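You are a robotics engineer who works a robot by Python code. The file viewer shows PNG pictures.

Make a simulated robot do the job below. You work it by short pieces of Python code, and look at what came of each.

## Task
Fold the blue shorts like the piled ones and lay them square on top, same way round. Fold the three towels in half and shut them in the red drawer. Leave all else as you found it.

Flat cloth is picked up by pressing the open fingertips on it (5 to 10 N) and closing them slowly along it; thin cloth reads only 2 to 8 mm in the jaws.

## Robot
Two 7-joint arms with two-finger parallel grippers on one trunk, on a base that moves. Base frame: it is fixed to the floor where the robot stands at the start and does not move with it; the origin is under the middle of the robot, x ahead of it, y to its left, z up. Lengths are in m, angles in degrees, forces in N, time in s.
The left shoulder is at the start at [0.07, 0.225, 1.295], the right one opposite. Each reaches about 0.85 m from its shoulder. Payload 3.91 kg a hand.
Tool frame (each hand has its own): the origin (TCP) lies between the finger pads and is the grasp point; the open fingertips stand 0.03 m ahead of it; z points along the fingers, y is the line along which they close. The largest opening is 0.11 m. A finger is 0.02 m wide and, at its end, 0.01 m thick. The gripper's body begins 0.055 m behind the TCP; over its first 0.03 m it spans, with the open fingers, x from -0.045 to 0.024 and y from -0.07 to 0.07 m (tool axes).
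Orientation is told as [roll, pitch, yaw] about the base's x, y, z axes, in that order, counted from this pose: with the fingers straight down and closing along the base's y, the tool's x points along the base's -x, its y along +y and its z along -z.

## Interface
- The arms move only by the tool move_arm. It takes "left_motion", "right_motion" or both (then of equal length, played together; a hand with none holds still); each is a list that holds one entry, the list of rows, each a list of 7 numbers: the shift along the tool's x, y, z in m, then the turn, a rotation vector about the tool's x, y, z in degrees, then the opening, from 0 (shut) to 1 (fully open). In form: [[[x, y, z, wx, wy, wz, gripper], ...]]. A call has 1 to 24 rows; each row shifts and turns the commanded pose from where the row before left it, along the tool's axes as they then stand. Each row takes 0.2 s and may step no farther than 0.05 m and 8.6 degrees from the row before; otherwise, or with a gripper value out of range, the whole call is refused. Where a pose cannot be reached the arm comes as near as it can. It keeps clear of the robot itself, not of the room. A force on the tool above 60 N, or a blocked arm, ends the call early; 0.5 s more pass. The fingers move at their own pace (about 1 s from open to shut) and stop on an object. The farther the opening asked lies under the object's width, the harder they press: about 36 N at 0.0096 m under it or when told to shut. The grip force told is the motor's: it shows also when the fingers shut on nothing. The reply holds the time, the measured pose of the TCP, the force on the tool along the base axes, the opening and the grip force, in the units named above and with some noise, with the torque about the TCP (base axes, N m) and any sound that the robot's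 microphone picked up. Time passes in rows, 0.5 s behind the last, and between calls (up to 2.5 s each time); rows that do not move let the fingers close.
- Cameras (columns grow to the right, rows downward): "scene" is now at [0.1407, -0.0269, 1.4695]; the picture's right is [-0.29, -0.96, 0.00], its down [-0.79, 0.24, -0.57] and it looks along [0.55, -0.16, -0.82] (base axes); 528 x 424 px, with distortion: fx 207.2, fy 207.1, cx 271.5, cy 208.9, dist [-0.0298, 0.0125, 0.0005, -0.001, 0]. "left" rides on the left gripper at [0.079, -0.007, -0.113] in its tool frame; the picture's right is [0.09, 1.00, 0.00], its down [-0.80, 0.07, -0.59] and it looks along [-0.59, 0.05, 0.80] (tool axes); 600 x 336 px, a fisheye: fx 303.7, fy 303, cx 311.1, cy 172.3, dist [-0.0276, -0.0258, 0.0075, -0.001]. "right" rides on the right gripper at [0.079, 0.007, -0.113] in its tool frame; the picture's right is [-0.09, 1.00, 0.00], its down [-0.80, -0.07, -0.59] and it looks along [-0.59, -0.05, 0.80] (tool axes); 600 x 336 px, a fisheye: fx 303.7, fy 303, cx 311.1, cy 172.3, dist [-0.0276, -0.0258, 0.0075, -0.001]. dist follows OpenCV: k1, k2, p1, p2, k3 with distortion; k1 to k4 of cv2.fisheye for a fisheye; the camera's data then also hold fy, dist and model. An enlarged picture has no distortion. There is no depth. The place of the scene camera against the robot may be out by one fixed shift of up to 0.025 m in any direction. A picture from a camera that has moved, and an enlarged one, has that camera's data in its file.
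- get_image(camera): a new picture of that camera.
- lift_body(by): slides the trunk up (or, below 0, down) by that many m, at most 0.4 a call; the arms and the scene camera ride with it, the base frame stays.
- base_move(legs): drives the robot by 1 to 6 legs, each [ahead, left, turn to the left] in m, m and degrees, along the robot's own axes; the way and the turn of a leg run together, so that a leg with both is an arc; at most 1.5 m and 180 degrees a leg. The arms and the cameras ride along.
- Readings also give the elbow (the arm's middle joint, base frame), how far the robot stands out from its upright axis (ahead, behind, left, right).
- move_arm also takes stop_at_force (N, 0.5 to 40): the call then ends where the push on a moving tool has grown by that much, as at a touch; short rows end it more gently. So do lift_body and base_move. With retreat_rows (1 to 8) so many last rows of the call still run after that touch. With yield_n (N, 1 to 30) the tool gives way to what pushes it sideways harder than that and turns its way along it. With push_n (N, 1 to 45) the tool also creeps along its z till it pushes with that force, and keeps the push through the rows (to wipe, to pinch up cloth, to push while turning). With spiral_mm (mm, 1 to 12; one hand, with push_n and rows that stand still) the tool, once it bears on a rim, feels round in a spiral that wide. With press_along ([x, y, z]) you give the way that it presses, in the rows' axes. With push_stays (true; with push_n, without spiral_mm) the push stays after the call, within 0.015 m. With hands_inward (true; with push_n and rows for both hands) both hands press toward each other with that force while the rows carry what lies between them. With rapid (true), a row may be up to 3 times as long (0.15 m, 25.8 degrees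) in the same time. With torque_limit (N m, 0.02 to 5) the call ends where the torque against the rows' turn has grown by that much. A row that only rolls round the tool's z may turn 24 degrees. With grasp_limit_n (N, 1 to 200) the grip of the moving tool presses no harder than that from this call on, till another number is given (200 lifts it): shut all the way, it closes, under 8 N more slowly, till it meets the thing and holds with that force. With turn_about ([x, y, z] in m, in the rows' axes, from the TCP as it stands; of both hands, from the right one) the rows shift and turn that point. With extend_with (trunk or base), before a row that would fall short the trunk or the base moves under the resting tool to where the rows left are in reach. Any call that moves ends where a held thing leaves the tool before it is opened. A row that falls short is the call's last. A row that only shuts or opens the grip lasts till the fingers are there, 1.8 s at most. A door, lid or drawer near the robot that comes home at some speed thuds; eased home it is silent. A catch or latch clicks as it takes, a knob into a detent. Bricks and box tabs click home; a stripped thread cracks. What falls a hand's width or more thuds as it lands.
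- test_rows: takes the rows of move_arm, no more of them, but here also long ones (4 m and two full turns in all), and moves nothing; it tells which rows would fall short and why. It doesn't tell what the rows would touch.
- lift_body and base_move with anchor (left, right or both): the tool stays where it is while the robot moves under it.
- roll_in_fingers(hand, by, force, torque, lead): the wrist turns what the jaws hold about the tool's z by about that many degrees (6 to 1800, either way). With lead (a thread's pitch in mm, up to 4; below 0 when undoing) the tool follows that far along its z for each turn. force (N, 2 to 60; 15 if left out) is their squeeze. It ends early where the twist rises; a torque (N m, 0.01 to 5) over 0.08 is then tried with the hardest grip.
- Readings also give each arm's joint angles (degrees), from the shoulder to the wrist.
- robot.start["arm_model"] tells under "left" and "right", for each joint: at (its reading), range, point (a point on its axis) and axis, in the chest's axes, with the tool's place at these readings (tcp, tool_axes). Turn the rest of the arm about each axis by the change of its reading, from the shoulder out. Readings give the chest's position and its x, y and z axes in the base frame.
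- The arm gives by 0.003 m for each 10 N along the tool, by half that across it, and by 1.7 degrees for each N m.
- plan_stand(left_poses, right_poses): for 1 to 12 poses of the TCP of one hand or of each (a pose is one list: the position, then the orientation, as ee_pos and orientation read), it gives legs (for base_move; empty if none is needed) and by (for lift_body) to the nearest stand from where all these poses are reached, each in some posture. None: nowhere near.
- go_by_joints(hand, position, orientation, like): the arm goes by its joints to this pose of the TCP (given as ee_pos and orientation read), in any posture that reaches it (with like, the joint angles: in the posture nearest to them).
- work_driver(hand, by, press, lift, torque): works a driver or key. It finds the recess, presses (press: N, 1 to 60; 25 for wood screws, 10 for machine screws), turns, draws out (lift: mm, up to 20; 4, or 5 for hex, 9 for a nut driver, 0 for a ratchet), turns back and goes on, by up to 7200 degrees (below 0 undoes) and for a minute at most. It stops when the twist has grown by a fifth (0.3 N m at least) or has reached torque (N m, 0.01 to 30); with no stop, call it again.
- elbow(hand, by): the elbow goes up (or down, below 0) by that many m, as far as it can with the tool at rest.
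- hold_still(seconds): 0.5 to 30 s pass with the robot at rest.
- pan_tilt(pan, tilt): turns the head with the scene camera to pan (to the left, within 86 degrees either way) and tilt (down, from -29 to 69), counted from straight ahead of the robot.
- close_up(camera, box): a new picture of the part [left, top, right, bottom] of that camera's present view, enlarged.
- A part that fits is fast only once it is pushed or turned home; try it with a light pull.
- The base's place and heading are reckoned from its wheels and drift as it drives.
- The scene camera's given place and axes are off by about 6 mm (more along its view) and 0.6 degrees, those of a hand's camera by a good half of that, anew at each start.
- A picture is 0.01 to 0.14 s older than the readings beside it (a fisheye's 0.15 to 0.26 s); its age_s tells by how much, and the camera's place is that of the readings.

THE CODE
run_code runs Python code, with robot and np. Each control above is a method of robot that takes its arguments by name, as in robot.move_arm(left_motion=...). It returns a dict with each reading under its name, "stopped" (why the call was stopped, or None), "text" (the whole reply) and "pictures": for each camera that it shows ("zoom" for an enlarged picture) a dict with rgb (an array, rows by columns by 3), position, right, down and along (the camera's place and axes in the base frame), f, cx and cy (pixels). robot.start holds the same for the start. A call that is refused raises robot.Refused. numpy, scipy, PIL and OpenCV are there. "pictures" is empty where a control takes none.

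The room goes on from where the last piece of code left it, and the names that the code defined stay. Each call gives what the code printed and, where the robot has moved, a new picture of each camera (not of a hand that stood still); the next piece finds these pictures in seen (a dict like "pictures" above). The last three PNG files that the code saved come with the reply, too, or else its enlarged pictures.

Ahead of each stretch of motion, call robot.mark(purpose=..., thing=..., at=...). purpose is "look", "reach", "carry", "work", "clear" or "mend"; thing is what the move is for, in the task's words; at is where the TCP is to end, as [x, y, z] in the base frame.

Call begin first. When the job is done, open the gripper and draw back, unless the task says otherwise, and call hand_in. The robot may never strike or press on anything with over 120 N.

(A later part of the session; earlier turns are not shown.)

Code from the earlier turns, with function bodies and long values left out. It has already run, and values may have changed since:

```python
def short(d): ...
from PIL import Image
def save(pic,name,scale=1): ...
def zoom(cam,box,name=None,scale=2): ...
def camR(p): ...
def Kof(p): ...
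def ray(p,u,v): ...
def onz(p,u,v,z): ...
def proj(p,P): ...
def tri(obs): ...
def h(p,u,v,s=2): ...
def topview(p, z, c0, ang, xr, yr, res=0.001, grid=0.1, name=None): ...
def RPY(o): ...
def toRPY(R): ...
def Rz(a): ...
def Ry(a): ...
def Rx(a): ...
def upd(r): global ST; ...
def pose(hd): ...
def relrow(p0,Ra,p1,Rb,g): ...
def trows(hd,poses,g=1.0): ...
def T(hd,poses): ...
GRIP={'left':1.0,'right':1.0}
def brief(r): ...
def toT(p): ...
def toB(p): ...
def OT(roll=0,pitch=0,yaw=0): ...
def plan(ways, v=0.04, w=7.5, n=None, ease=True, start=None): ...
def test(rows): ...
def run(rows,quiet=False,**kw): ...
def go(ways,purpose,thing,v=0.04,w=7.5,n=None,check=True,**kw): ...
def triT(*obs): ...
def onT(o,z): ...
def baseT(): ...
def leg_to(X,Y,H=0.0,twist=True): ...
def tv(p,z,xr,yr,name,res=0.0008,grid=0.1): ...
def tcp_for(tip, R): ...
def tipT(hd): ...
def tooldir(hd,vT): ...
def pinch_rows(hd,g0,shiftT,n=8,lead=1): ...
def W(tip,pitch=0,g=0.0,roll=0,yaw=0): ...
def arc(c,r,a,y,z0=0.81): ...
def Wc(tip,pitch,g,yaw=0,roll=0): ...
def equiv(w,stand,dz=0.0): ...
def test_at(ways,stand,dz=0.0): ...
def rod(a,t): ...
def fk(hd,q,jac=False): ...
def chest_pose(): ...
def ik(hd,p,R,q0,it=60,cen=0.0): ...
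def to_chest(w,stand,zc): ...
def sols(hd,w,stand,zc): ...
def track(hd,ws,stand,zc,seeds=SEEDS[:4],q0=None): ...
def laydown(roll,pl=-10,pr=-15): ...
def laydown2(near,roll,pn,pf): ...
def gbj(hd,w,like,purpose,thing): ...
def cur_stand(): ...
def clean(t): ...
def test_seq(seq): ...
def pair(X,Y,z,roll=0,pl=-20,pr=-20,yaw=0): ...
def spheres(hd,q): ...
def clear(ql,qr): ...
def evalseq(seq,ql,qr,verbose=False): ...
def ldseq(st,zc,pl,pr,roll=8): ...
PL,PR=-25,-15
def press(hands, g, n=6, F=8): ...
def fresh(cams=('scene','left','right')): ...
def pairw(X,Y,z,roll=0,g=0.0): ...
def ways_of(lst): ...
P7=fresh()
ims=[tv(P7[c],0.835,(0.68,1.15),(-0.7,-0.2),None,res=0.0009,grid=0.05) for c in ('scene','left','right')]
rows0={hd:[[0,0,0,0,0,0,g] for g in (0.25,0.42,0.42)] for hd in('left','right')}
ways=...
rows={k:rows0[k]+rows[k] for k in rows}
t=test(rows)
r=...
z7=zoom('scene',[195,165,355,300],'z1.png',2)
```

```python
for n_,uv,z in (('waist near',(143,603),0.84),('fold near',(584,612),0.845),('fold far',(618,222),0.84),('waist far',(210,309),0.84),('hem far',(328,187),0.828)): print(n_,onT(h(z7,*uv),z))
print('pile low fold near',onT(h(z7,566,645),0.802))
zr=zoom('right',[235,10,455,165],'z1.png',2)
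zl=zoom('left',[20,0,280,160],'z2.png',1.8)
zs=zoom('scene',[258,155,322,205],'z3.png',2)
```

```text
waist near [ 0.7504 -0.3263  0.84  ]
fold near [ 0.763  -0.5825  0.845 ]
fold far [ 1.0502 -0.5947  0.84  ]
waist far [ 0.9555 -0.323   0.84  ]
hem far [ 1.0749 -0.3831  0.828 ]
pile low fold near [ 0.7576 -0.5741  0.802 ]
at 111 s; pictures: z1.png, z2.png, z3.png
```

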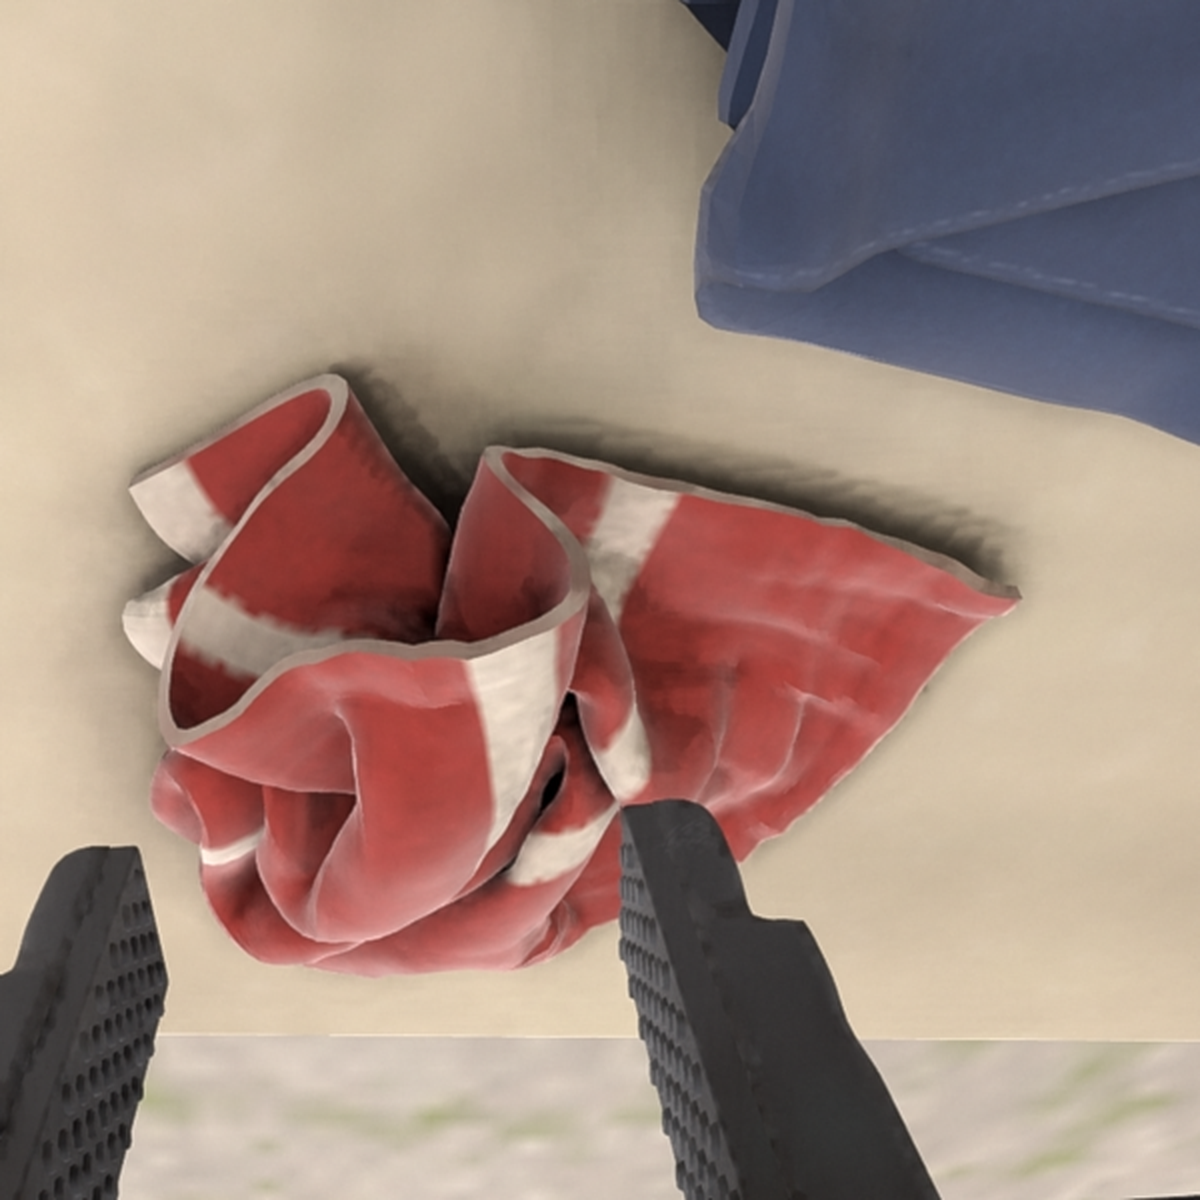

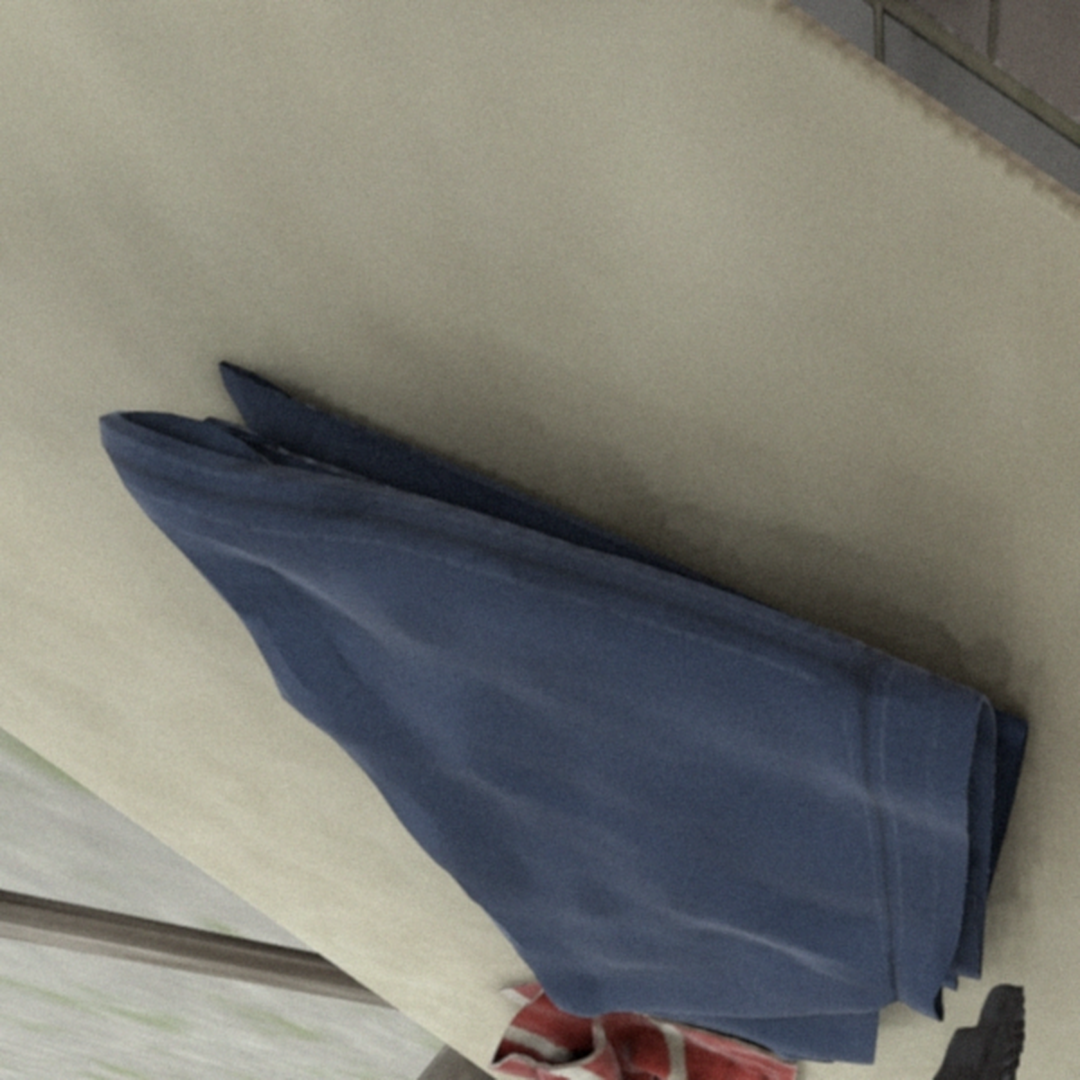

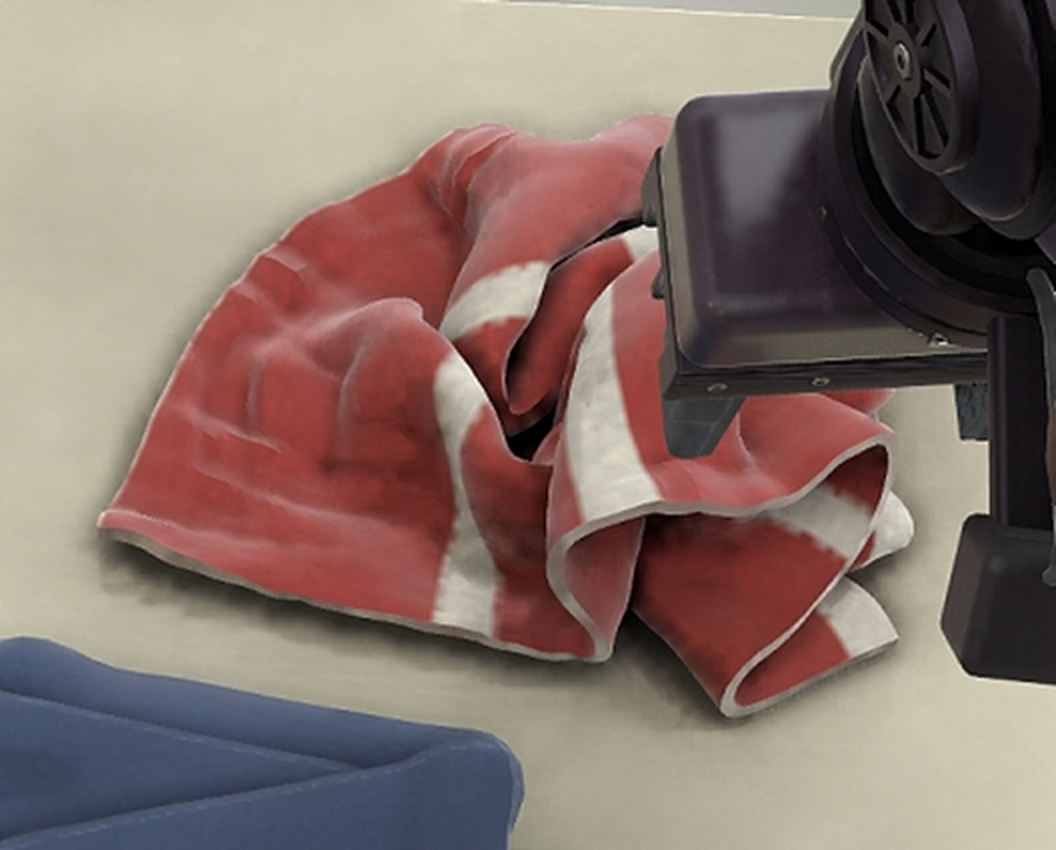

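```python
pts={'A':((1018,595),(102,525)),'s1a':((682,488),(436,626)),'s1b':((612,472),(494,638)),'bend1':((492,452),(603,658)),'up':((584,590),(553,560)),'s2a':((556,626),(584,518)),'s2b':((468,655),(662,502)),'top':((172,742),(893,436)),'s3':((190,615),(868,540)),'bend2':((335,378),(730,712)),'s4':((186,460),(848,656)),'B':((131,486),(897,640)),'B2':((198,563),(848,577))}
E={}
for k,(a_,b_) in pts.items():
    E[k],e=triT(h(zr,*a_),h(zs,*b_)); print(k,E[k],e,onT(h(zr,*a_),0.805))
ks=list(pts)[:-1]; print(np.cumsum([np.linalg.norm(E[ks[i+1]]-E[ks[i]]) for i in range(len(ks)-1)]))
```

```text
A [ 1.1401 -0.4727  0.8132] [0.0054 0.0054] [ 1.14   -0.4693  0.805 ]
s1a [ 1.1142 -0.5716  0.8097] [0.0043 0.0043] [ 1.1123 -0.5714  0.805 ]
s1b [ 1.114  -0.5886  0.8058] [0.0045 0.0045] [ 1.109  -0.5899  0.805 ]
bend1 [ 1.1068 -0.6197  0.8096] [0.004 0.004] [ 1.1054 -0.62    0.805 ]
up [ 1.1107 -0.6015  0.8482] [0.0026 0.0026] [ 1.1454 -0.5888  0.805 ]
s2a [ 1.115  -0.6085  0.8584] [0.0046 0.0046] [ 1.1583 -0.5938  0.805 ]
s2b [ 1.1178 -0.6289  0.8647] [0.004 0.004] [ 1.1703 -0.6165  0.805 ]
top [ 1.1828 -0.6993  0.8307] [0.0013 0.0013] [ 1.2101 -0.7007  0.805 ]
s3 [ 1.155  -0.6939  0.814 ] [0.0025 0.0025] [ 1.1602 -0.6935  0.805 ]
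bend2 [ 1.0916 -0.6568  0.8077] [0.0042 0.0042] [ 1.0888 -0.6585  0.805 ]
s4 [ 1.1219 -0.6918  0.7987] [0.0041 0.0041] [ 1.1123 -0.6927  0.805 ]
B [ 1.1322 -0.7064  0.7956] [0.0036 0.0036] [ 1.1204 -0.7062  0.805 ]
B2 [ 1.1582 -0.692   0.7921] [0.0032 0.0032] [ 1.1426 -0.6908  0.805 ]
[0.1023 0.1197 0.1519 0.1948 0.2079 0.2294 0.3311 0.364  0.4376 0.4847 0.5029]
at 111 s; pictures: none, as the robot has not moved
```

```python
robot.mark(purpose='reach',thing='red towel',at=[float(x) for x in toB([1.148,-0.51,0.84])])
r=upd(robot.base_move(legs=[leg_to(0.50,-0.455,-8)]));brief(r);print(baseT(),tipT('left'),tipT('right'))
ways={'left':[W([1.125,-0.49,0.965],-25,0.42,0,-15)],'right':[W([1.09,-0.73,1.02],-25,0.36,0,10)]}
r=go(ways,'reach','red towel',v=0.04,w=7)
if r:
    r=upd(robot.lift_body(by=-0.11));brief(r);print(baseT(),tipT('left'),tipT('right'))
```

```text
{'clock': 113.5, 'stopped': None, 'robot x, y, heading': [0.2908, -0.6203, -30.9], 'chest position': [0.2924, -0.6198, 1.3934]}
left T [ 0.9834 -0.376   0.9976] rpyT [ -0.4 -24.8 -13.8] F [-0.3, 2.9, 0.7] w 0.0551 0.2 q [59.5, 48.9, -84.6, 112.0, -59.9, -43.6, 132.3] elb [ 0.8154 -0.0586  1.288 ]
right T [ 1.0435 -0.8448  1.0204] rpyT [  0.  -25.2 -19.2] F [-0.2, -0.2, 1.2] w 0.0556 0.0 q [13.2, 4.8, 9.2, 93.6, -12.7, -81.8, 14.8] elb [ 0.6247 -0.73    1.107 ]
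(array([ 0.5085, -0.4591]), -8.099999999999998) [ 0.9903 -0.3779  0.9679] [ 1.0505 -0.8472  0.9907]
{'clock': 115.5, 'stopped': None, 'robot x, y, heading': [0.2908, -0.6202, -30.9], 'chest position': [0.2925, -0.6204, 1.3925]}
left T [ 1.1178 -0.4891  0.9952] rpyT [ -0.  -25.1 -15. ] F [-1.4, 1.3, 1.2] w 0.0462 0.0 q [66.5, 20.2, -82.6, 71.6, -58.5, -35.6, 120.2] elb [ 0.8789 -0.1968  1.28  ]
right T [ 1.0822 -0.7315  1.0497] rpyT [  0.  -25.   10.1] F [0.5, -0.4, -0.7] w 0.0394 0.0 q [20.1, -6.7, 9.4, 90.9, -26.3, -86.7, -0.1] elb [ 0.6667 -0.6754  1.119 ]
>> left joints allow a turn about the tool's z of: [330.0, -180.0]
>> right joints allow a turn about the tool's z of: [100.0, -260.0]
{'clock': 117.4, 'stopped': None, 'robot x, y, heading': [0.2909, -0.6202, -30.9], 'chest position': [0.2919, -0.62, 1.2835]}
left T [ 1.1172 -0.4888  0.8853] rpyT [ -0.  -25.1 -15. ] F [-0.3, -0.3, 0.7] w 0.0462 0.1 q [66.9, 20.2, -83.5, 71.6, -58.1, -35.1, 120.7] elb [ 0.8789 -0.1968  1.173 ]
right T [ 1.0821 -0.7319  0.9402] rpyT [  0.  -25.1  10.1] F [1.2, 2.0, 1.0] w 0.0394 0.1 q [20.2, -6.6, 9.5, 90.7, -26.7, -86.5, 0.3] elb [ 0.6668 -0.6754  1.01  ]
(array([ 0.5085, -0.459 ]), -8.099999999999998) [ 1.1242 -0.4906  0.8556] [ 1.0892 -0.7306  0.9105]
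at 117 s; pictures: scene, right, left
```

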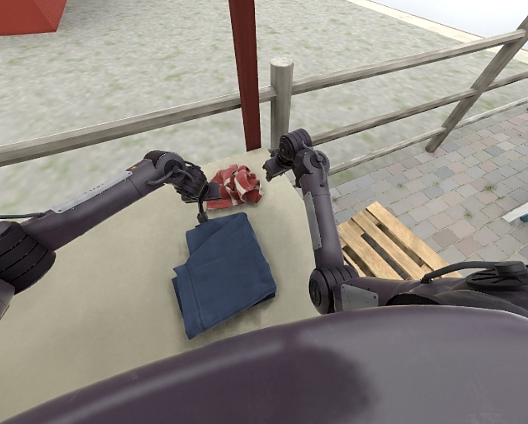

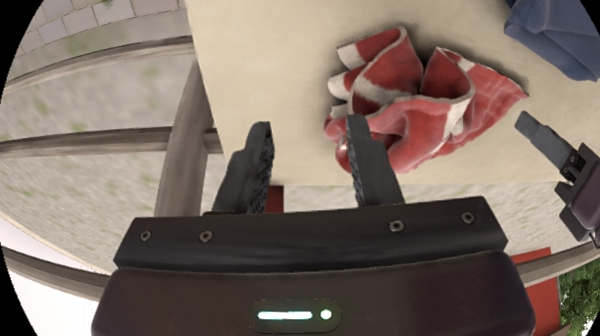

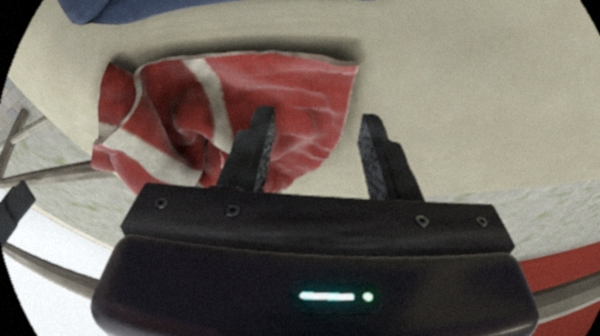

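```python
P8=fresh()
A,e=triT((P8['left'],359,65),(P8['right'],529,96));print(A,e,onT((P8['left'],359,65),0.81))
print('s1a',triT((P8['left'],203,58),(P8['right'],476,64)))
print('B',onT((P8['right'],336,49),0.803),onT((P8['right'],349,70),0.803))
```

```text
[ 1.1337 -0.4631  0.8067] [0.003 0.003] [ 1.1269 -0.4632  0.81  ]
s1a (array([ 1.1099, -0.5633,  0.8047]), array([0.0028, 0.0028]))
B [ 1.122  -0.7012  0.803 ] [ 1.1456 -0.6855  0.803 ]
at 117 s; pictures: none, as the robot has not moved
```

```python
def pinch(hands,g0,shift=None,F=8,lead=6,n=8,thing='red towel'):
    pa=np.mean([tooldir(hd,[0,0,-1]) for hd in hands],0); pa=[float(x) for x in pa/np.linalg.norm(pa)]
    robot.mark(purpose='work',thing=thing,at=[float(x) for x in pose(hands[-1])[0]-[0,0,0.006]])
    r=run({hd:pinch_rows(hd,g0,(shift or {}).get(hd,[0,0,0]),n=n,lead=lead) for hd in hands},push_n=F,press_along=pa)
    print([tipT(hd) for hd in hands]); return r
r=go({'left':[W([1.139,-0.50,0.83],-25,0.42,0,-13),W([1.141,-0.502,0.809],-25,0.42,0,-13)]},'reach','red towel',v=0.018)
if r: r=pinch(['left'],0.42,lead=7)
```

```text
{'clock': 119.5, 'stopped': None, 'robot x, y, heading': [0.2909, -0.6202, -30.9], 'chest position': [0.2921, -0.6203, 1.2835]}
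left T [ 1.1347 -0.4996  0.839 ] rpyT [  0.1 -24.9 -13.1] F [-2.0, 1.1, 0.5] w 0.0462 0.1 q [64.1, 13.8, -85.5, 58.9, -50.5, -33.3, 115.0] elb [ 0.8763 -0.2293  1.156 ]
right T [ 1.0824 -0.7317  0.9397] rpyT [  0.  -25.   10.1] F [1.4, 2.3, 0.9] w 0.0394 0.1 q [20.2, -6.6, 9.5, 90.6, -26.6, -86.5, 0.3] elb [ 0.6668 -0.6754  1.01  ]
>> left joints allow a turn about the tool's z of: [330.0, -170.0]
{'clock': 125.3, 'stopped': None, 'robot x, y, heading': [0.2908, -0.6202, -30.9], 'chest position': [0.291, -0.6196, 1.2836]}
left T [ 1.1355 -0.5008  0.8339] rpyT [  0.  -25.2 -12.9] F [-1.6, 2.7, 8.6] w 0.0041 36.0 q [63.5, 13.2, -85.6, 57.5, -49.2, -33.3, 114.1] elb [ 0.8744 -0.2323  1.153 ]
right T [ 1.0821 -0.7316  0.9399] rpyT [  0.  -25.1  10.1] F [1.6, 2.6, 1.4] w 0.0394 0.2 q [20.3, -6.5, 9.4, 90.4, -26.6, -86.4, 0.3] elb [ 0.6672 -0.6763  1.011 ]
>> left_mean force: [-1.98, 2.29, 7.49]
>> right_mean force: [1.28, 2.17, 0.94]
>> left joints allow a turn about the tool's z of: [330.0, -170.0]
[array([ 1.1427, -0.5024,  0.8042])]
at 125 s; pictures: scene, left
```

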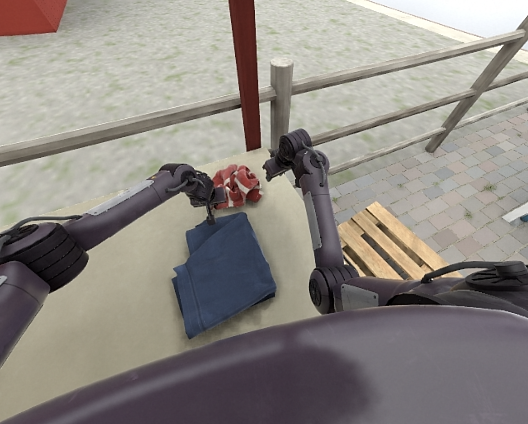

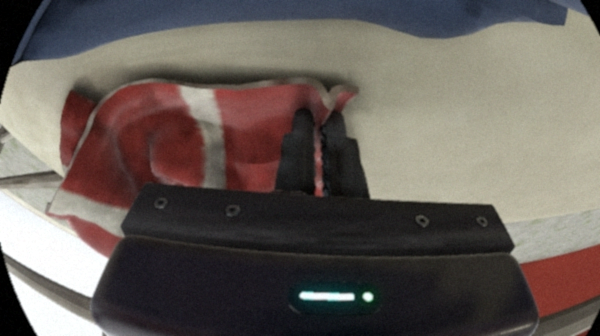

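```python
r=go({'left':[W([1.148,-0.47,0.85],-25,0,0,-12),W([1.155,-0.37,0.885],-25,0,0,-8),W([1.155,-0.25,0.895],-25,0,0,-3)]},'work','red towel',v=0.028)
zs=zoom('scene',[140,140,290,235],'z1.png',2);zr=zoom('right',[290,0,560,180],'z2.png',1.8)
```

```text
{'clock': 128.4, 'stopped': None, 'robot x, y, heading': [0.2909, -0.6202, -30.9], 'chest position': [0.2925, -0.6188, 1.2838]}
left T [ 1.1478 -0.2479  0.9213] rpyT [  0.2 -24.7  -3.2] F [-0.4, 1.1, 1.2] w 0.0041 35.9 q [65.9, 51.3, -76.8, 83.4, -59.4, -27.0, 116.1] elb [ 0.8195 -0.0503  1.205 ]
right T [ 1.0826 -0.7306  0.9399] rpyT [  0.  -25.   10.1] F [1.3, 0.8, -0.5] w 0.0394 0.1 q [20.2, -6.6, 9.4, 90.5, -26.6, -86.4, 0.3] elb [ 0.6672 -0.6763  1.011 ]
>> left joints allow a turn about the tool's z of: [310.0, -240.0]
at 128 s; pictures: scene, left, z1.png, z2.png
```

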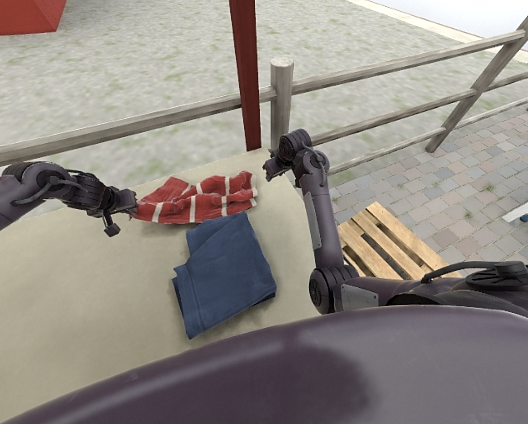

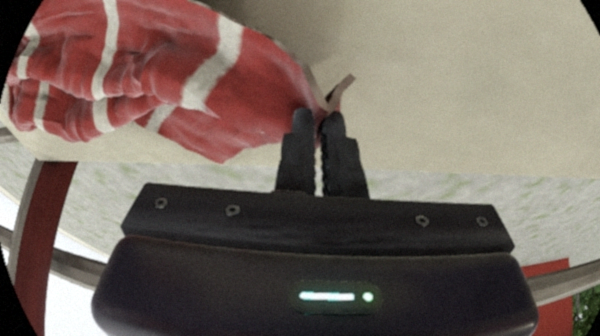

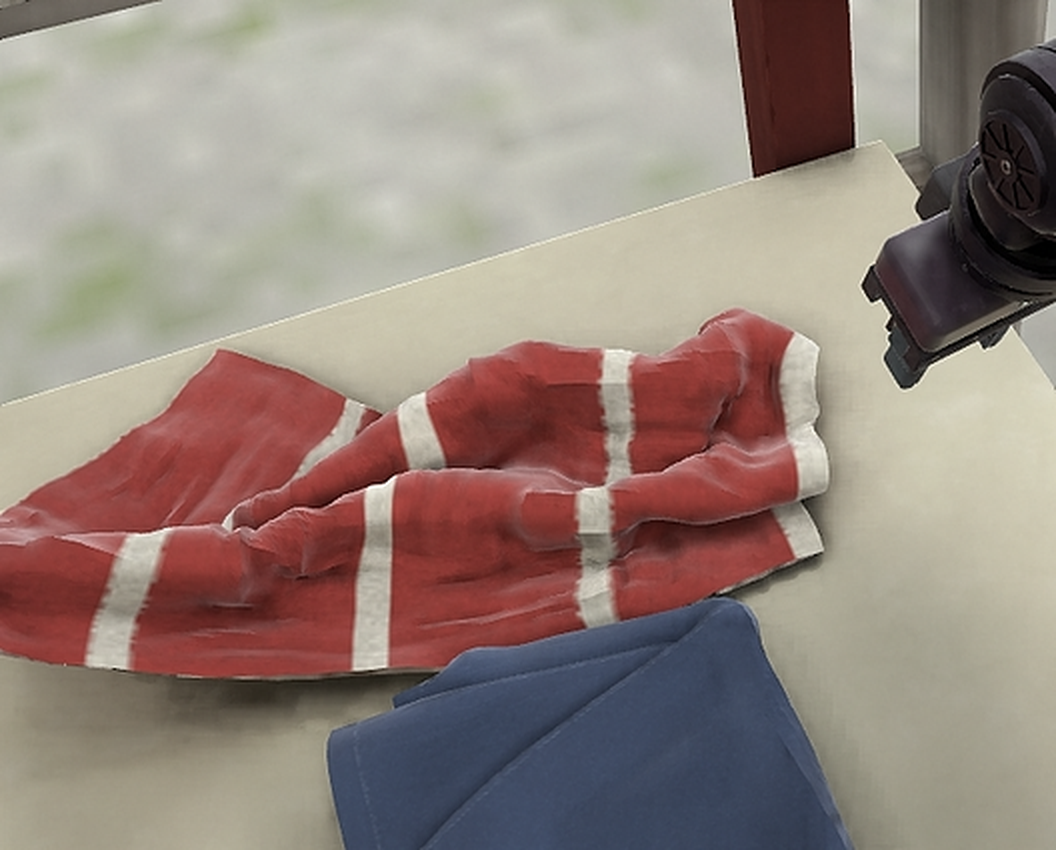

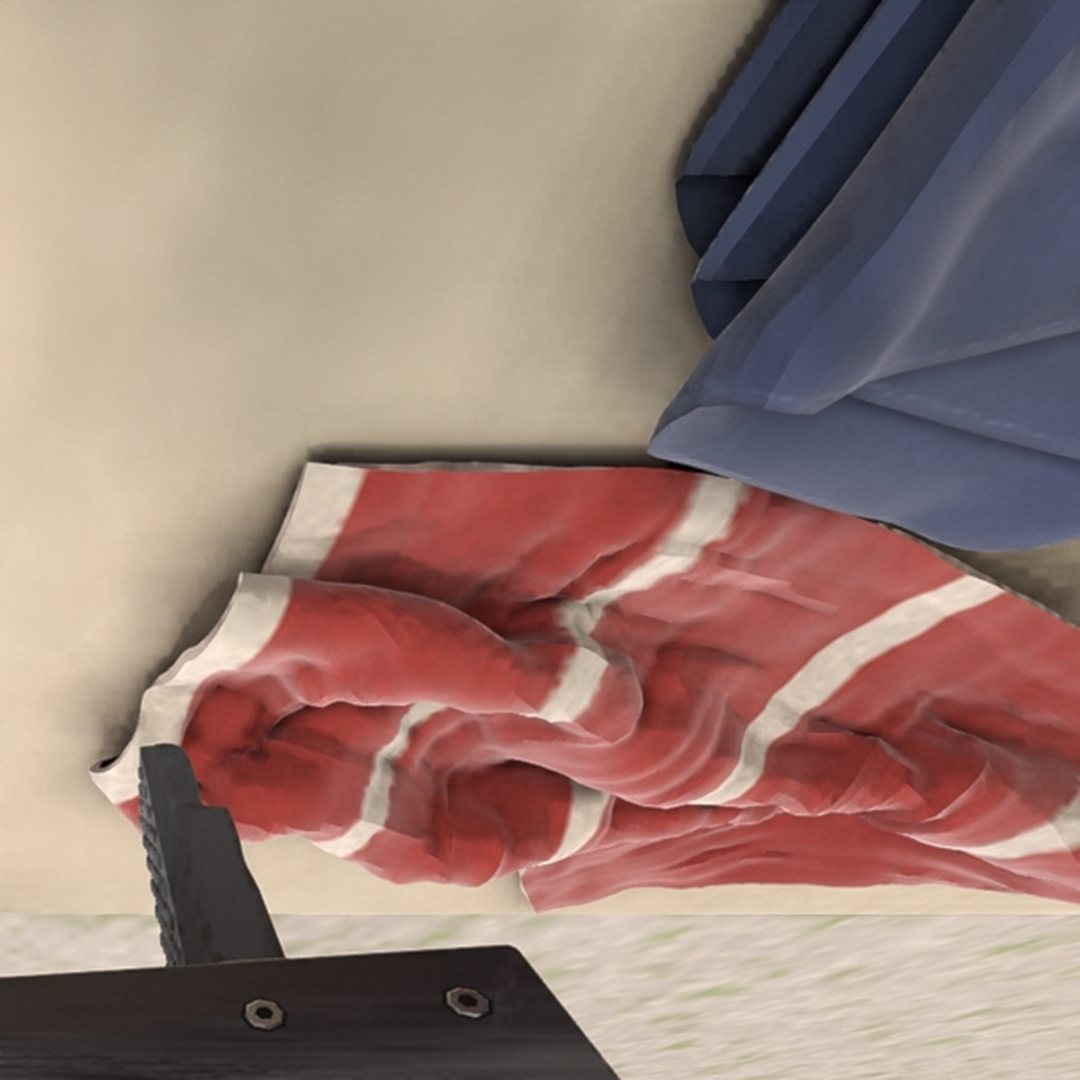

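```python
B=onT(h(zr,307,462,1.8),0.805);s3=onT(h(zr,698,472,1.8),0.805);B2=onT(h(zr,265,570,1.8),0.805)
print(B,s3,B2,onT(h(zs,823,550),0.805),onT(h(zs,217,350),0.81))
u=(s3-B)/np.linalg.norm(s3-B); nrm=np.array([u[1],-u[0],0]); yw=np.degrees(np.arctan2(-u[0],u[1])); c_=B+0.034*u+0.018*nrm; print(u,nrm,yw,c_)
r=go({'right':[W([c_[0]-0.008,c_[1]-0.015,0.855],-25,0.42,0,yw),W([c_[0],c_[1],0.809],-25,0.42,0,yw)]},'reach','red towel',v=0.022)
```

```text
[ 1.0785 -0.6523  0.805 ] [ 1.0725 -0.5316  0.805 ] [ 1.115  -0.6517  0.805 ] [ 1.092  -0.6462  0.805 ] [ 1.3819 -0.3653  0.81  ]
[-0.0497  0.9988  0.    ] [0.9988 0.0497 0.    ] 2.8495220668825425 [ 1.0948 -0.6175  0.805 ]
{'clock': 130.8, 'stopped': None, 'robot x, y, heading': [0.2909, -0.6202, -30.9], 'chest position': [0.2928, -0.6186, 1.2838]}
left T [ 1.1475 -0.2476  0.9215] rpyT [  0.2 -24.7  -3.2] F [-0.2, 1.2, 1.1] w 0.0041 35.6 q [65.9, 51.4, -76.8, 83.6, -59.5, -27.0, 116.2] elb [ 0.8195 -0.0503  1.206 ]
right T [ 1.088  -0.618   0.8387] rpyT [  0.2 -24.9   2.8] F [0.5, 0.9, 0.1] w 0.0464 0.0 q [18.1, 0.9, -20.0, 77.9, -8.6, -69.6, 18.4] elb [ 0.6524 -0.7031  1.005 ]
>> right joints allow a turn about the tool's z of: [50.0, -320.0]
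at 131 s; pictures: scene, right
```

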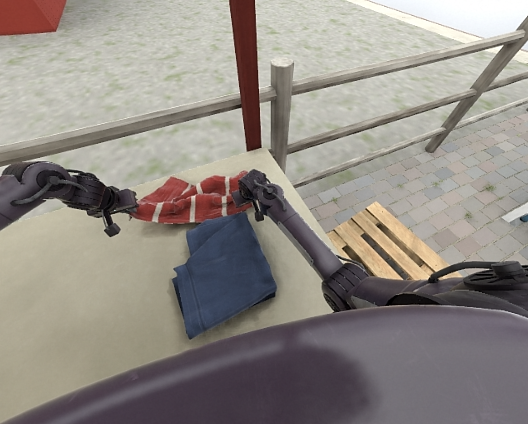

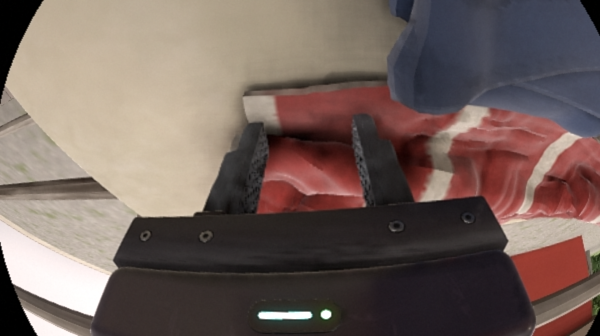

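```python
r=pinch(['right'],0.42,shift={'right':[0,0.016,0]},lead=6)
```

```text
{'clock': 134.7, 'stopped': None, 'robot x, y, heading': [0.2909, -0.6203, -30.9], 'chest position': [0.2916, -0.6183, 1.2839]}
left T [ 1.1471 -0.2475  0.9219] rpyT [  0.3 -24.8  -3.2] F [-0.1, 1.3, 1.0] w 0.0041 36.1 q [65.9, 51.3, -76.8, 83.4, -59.5, -27.0, 116.1] elb [ 0.8195 -0.0503  1.206 ]
right T [ 1.0881 -0.603   0.8341] rpyT [ -0.  -25.2   2.7] F [-2.4, -2.8, 9.6] w 0.0086 7.4 q [18.8, 0.6, -23.0, 76.4, -6.3, -68.6, 19.2] elb [ 0.6561 -0.7016  1.006 ]
>> left_mean force: [-0.15, 1.31, 1.08]
>> right_mean force: [-1.75, -2.67, 7.76]
>> right joints allow a turn about the tool's z of: [40.0, -330.0]
[array([ 1.0954, -0.6026,  0.8044])]
at 135 s; pictures: scene, right
```

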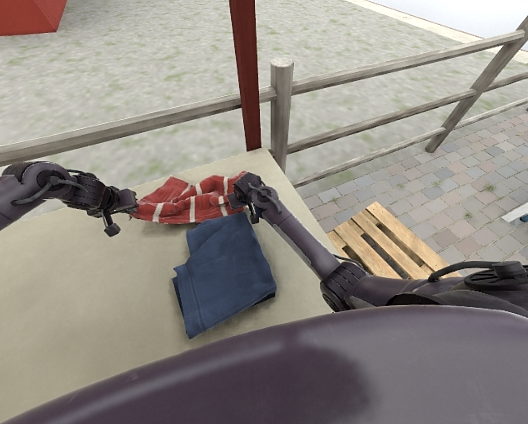

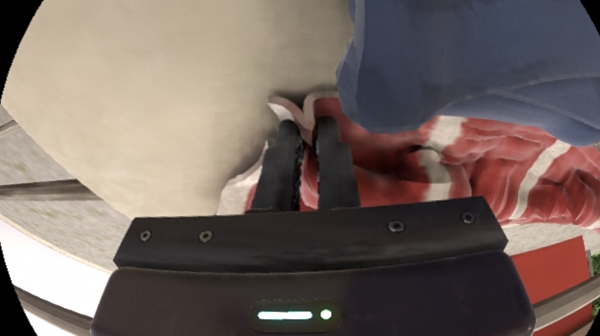

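```python
ways={'left':[W([1.155,-0.246,0.895],-25,0,0,-3),W([1.15,-0.242,0.92],-27,0,0,0),W([1.135,-0.24,1.02],-33,0,0,0)],
      'right':[W([1.125,-0.604,0.818],-25,0,0,2),W([1.135,-0.612,0.90],-27,0,0,0),W([1.115,-0.618,1.02],-33,0,0,0)]}
r=go(ways,'carry','red towel',v=0.028)
if r:
    r=upd(robot.lift_body(by=0.155));brief(r);print(tipT('left'),tipT('right'))
zs=zoom('scene',[120,110,320,270],'z1.png',2)
```

```text
{'clock': 138.1, 'stopped': None, 'robot x, y, heading': [0.2909, -0.6202, -30.9], 'chest position': [0.2928, -0.6185, 1.2829]}
left T [ 1.1242 -0.2404  1.0485] rpyT [ -0.2 -32.6  -0.1] F [-1.7, 1.7, 1.5] w 0.0041 35.4 q [74.1, 60.7, -70.2, 102.3, -72.7, -29.6, 130.5] elb [ 0.7963 -0.0157  1.245 ]
right T [ 1.1042 -0.6185  1.0448] rpyT [  0.1 -32.5   0.1] F [0.1, 1.5, 1.0] w 0.0051 35.7 q [26.6, -3.0, -16.6, 97.7, -8.0, -91.7, 17.5] elb [ 0.6946 -0.6897  1.024 ]
>> left joints allow a turn about the tool's z of: [310.0, -40.0]
>> right joints allow a turn about the tool's z of: [230.0, -250.0]
{'clock': 140.7, 'stopped': None, 'robot x, y, heading': [0.2908, -0.6202, -30.9], 'chest position': [0.2936, -0.6186, 1.4383]}
left T [ 1.1246 -0.2409  1.2027] rpyT [ -0.2 -32.6  -0.1] F [0.0, 1.1, -0.2] w 0.0041 36.0 q [73.9, 60.7, -70.2, 102.3, -72.6, -29.7, 130.6] elb [ 0.7967 -0.0166  1.4   ]
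right T [ 1.1039 -0.618   1.1979] rpyT [ -0.2 -32.8   0.3] F [-1.0, 0.7, 1.2] w 0.0051 35.8 q [26.2, -2.7, -16.5, 98.0, -10.5, -91.2, 19.7] elb [ 0.6931 -0.6914  1.178 ]
[ 1.1357 -0.241   1.1742] [ 1.1151 -0.618   1.1694]
at 141 s; pictures: scene, right, left, z1.png
```

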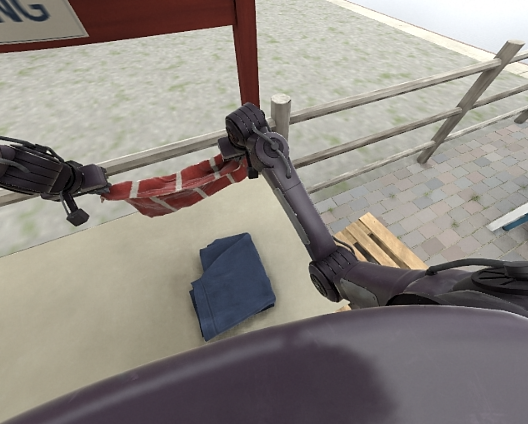

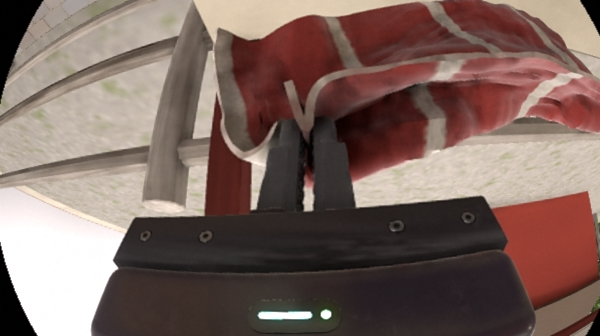

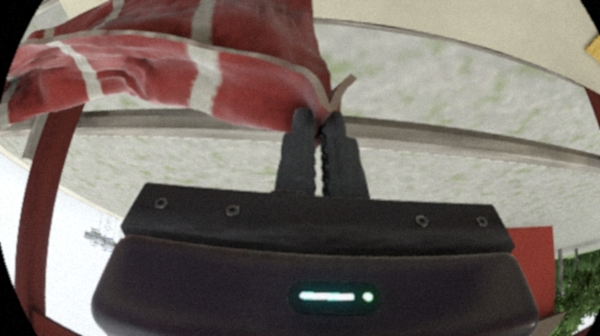

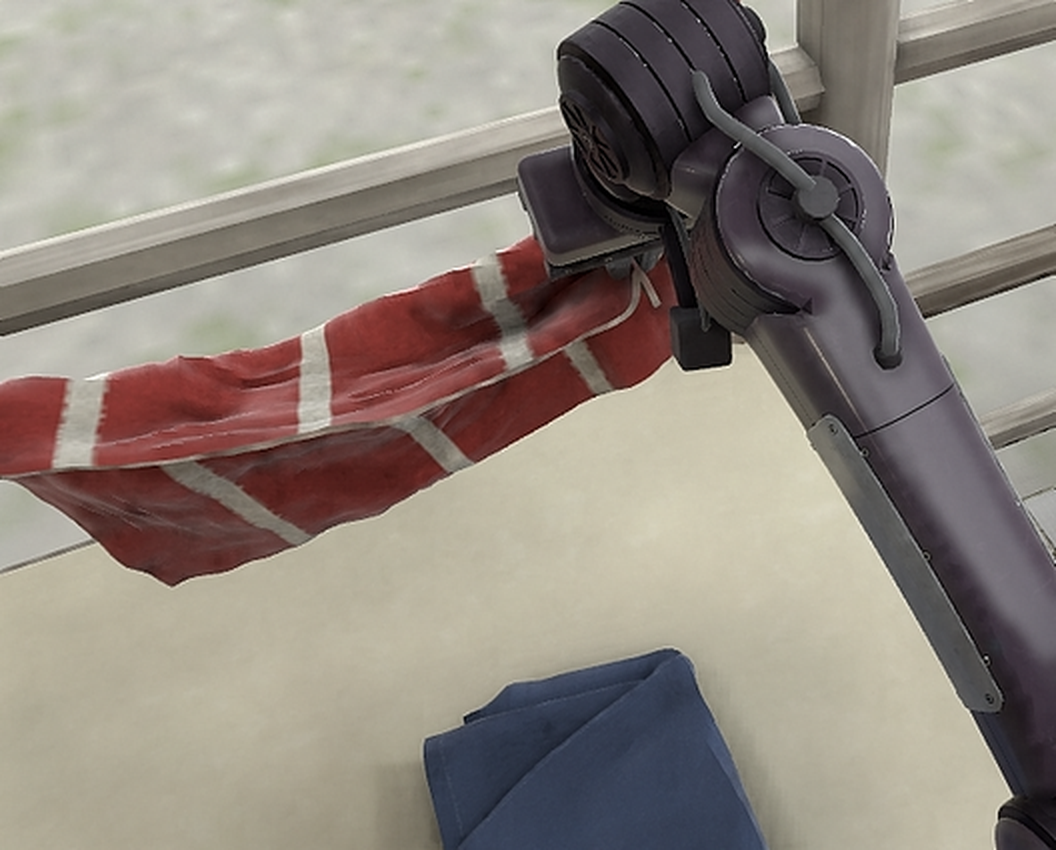

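```python
zr=zoom('right',[150,0,480,60],'z2.png',1.8);zl=zoom('left',[100,0,430,60],'z3.png',1.8)
```

```text
at 142 s; pictures: z2.png, z3.png
```

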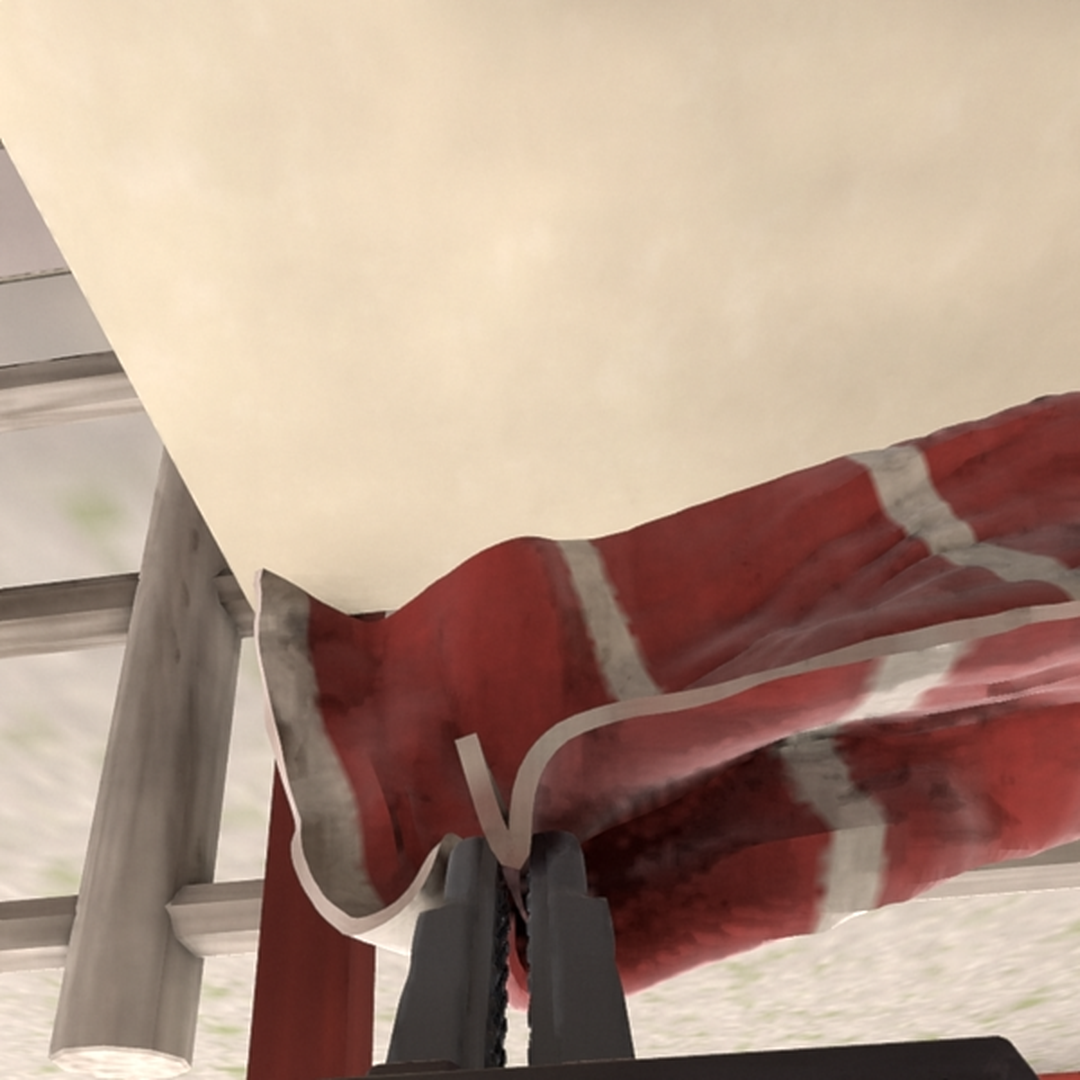

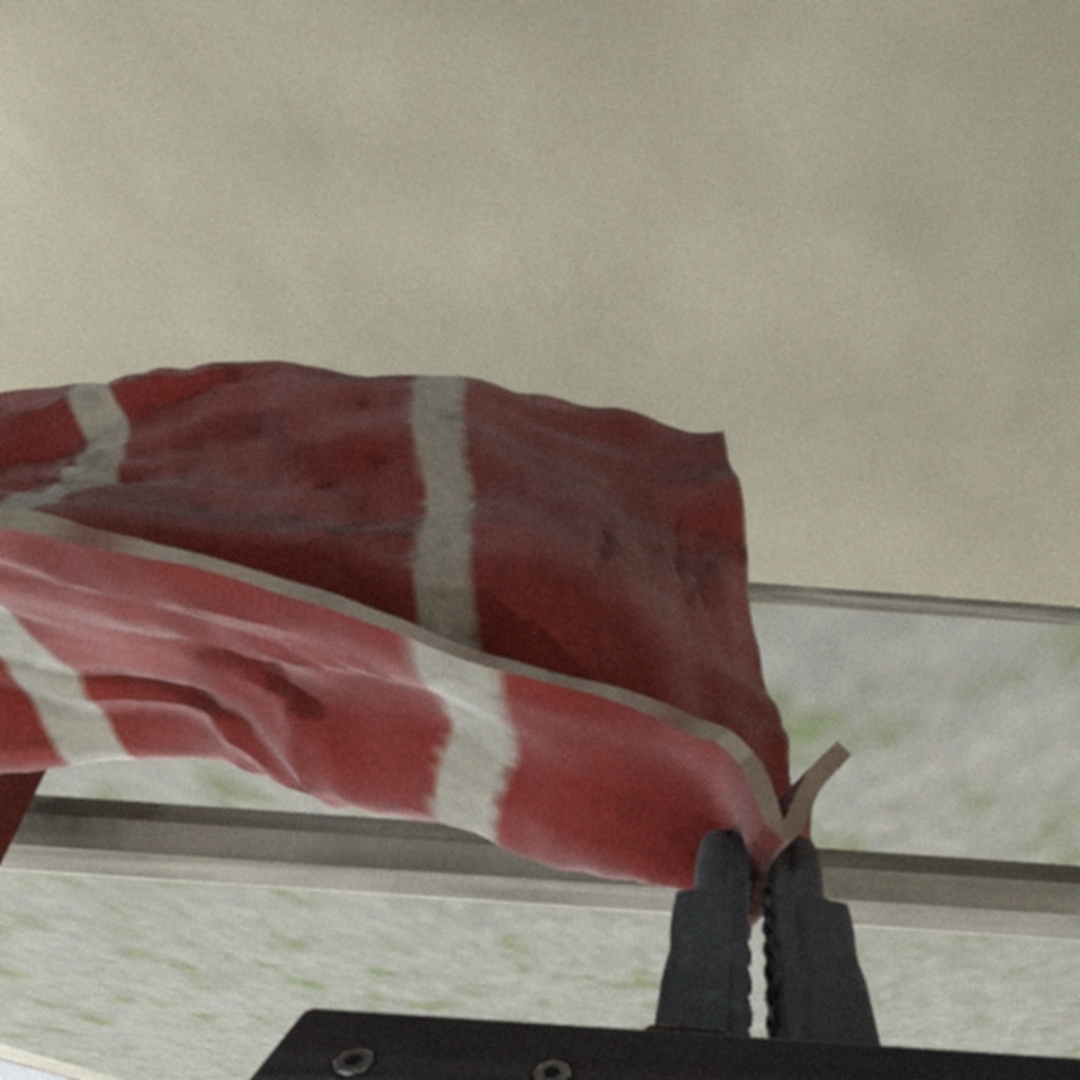

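```python
print('BL',triT(h(zl,723,432,1.8),h(zs,172,585)))
print('s1',triT(h(zl,440,377,1.8),h(zs,303,542)))
print('s2',triT(h(zl,90,386,1.8),h(zs,462,468)),triT(h(zr,885,450,1.8),h(zs,462,468)))
print('s3',triT(h(zr,578,541,1.8),h(zs,603,392)))
print('top s2',triT(h(zl,95,760,1.8),h(zs,312,328)))
```

```text
BL (array([ 1.1903, -0.2592,  0.9503]), array([0.0074, 0.0074]))
s1 (array([ 1.1666, -0.3578,  0.9769]), array([0.0071, 0.0071]))
s2 (array([ 1.1748, -0.4775,  0.9885]), array([0.0068, 0.0068])) (array([ 1.1759, -0.48  ,  0.9892]), array([0.0056, 0.0056]))
s3 (array([ 1.1794, -0.5928,  1.0153]), array([0.0057, 0.0057]))
top s2 (array([ 1.1871, -0.4299,  1.1361]), array([0.0088, 0.0088]))
at 142 s; pictures: none, as the robot has not moved
```

```python
robot.mark(purpose='carry',thing='red towel',at=[float(x) for x in toB([1.03,-0.13,1.2])])
r=upd(robot.base_move(legs=[leg_to(0.41,-0.06,0)]));brief(r);print(baseT(),tipT('left'),tipT('right'))
zs=zoom('scene',[110,110,330,290],'z1.png',2)
```

```text
{'clock': 145.0, 'stopped': None, 'robot x, y, heading': [0.3533, -0.2049, -22.9], 'chest position': [0.3564, -0.2024, 1.4383]}
left T [0.9861 0.2491 1.2028] rpyT [ -0.4 -33.    8.2] F [-1.3, 1.4, 0.5] w 0.0038 36.5 q [73.7, 61.1, -70.1, 102.7, -72.3, -30.0, 130.8] elb [0.63   0.4264 1.4   ]
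right T [ 1.017  -0.1283  1.1998] rpyT [ -0.2 -32.9   8. ] F [0.4, 1.5, -0.9] w 0.0049 36.1 q [26.4, -2.6, -16.6, 98.0, -10.4, -91.4, 19.8] elb [ 0.6213 -0.2574  1.179 ]
(array([ 0.4051, -0.052 ]), -0.09999999999999787) [0.9973 0.2505 1.1744] [ 1.0282 -0.1269  1.1714]
at 145 s; pictures: scene, right, left, z1.png
```

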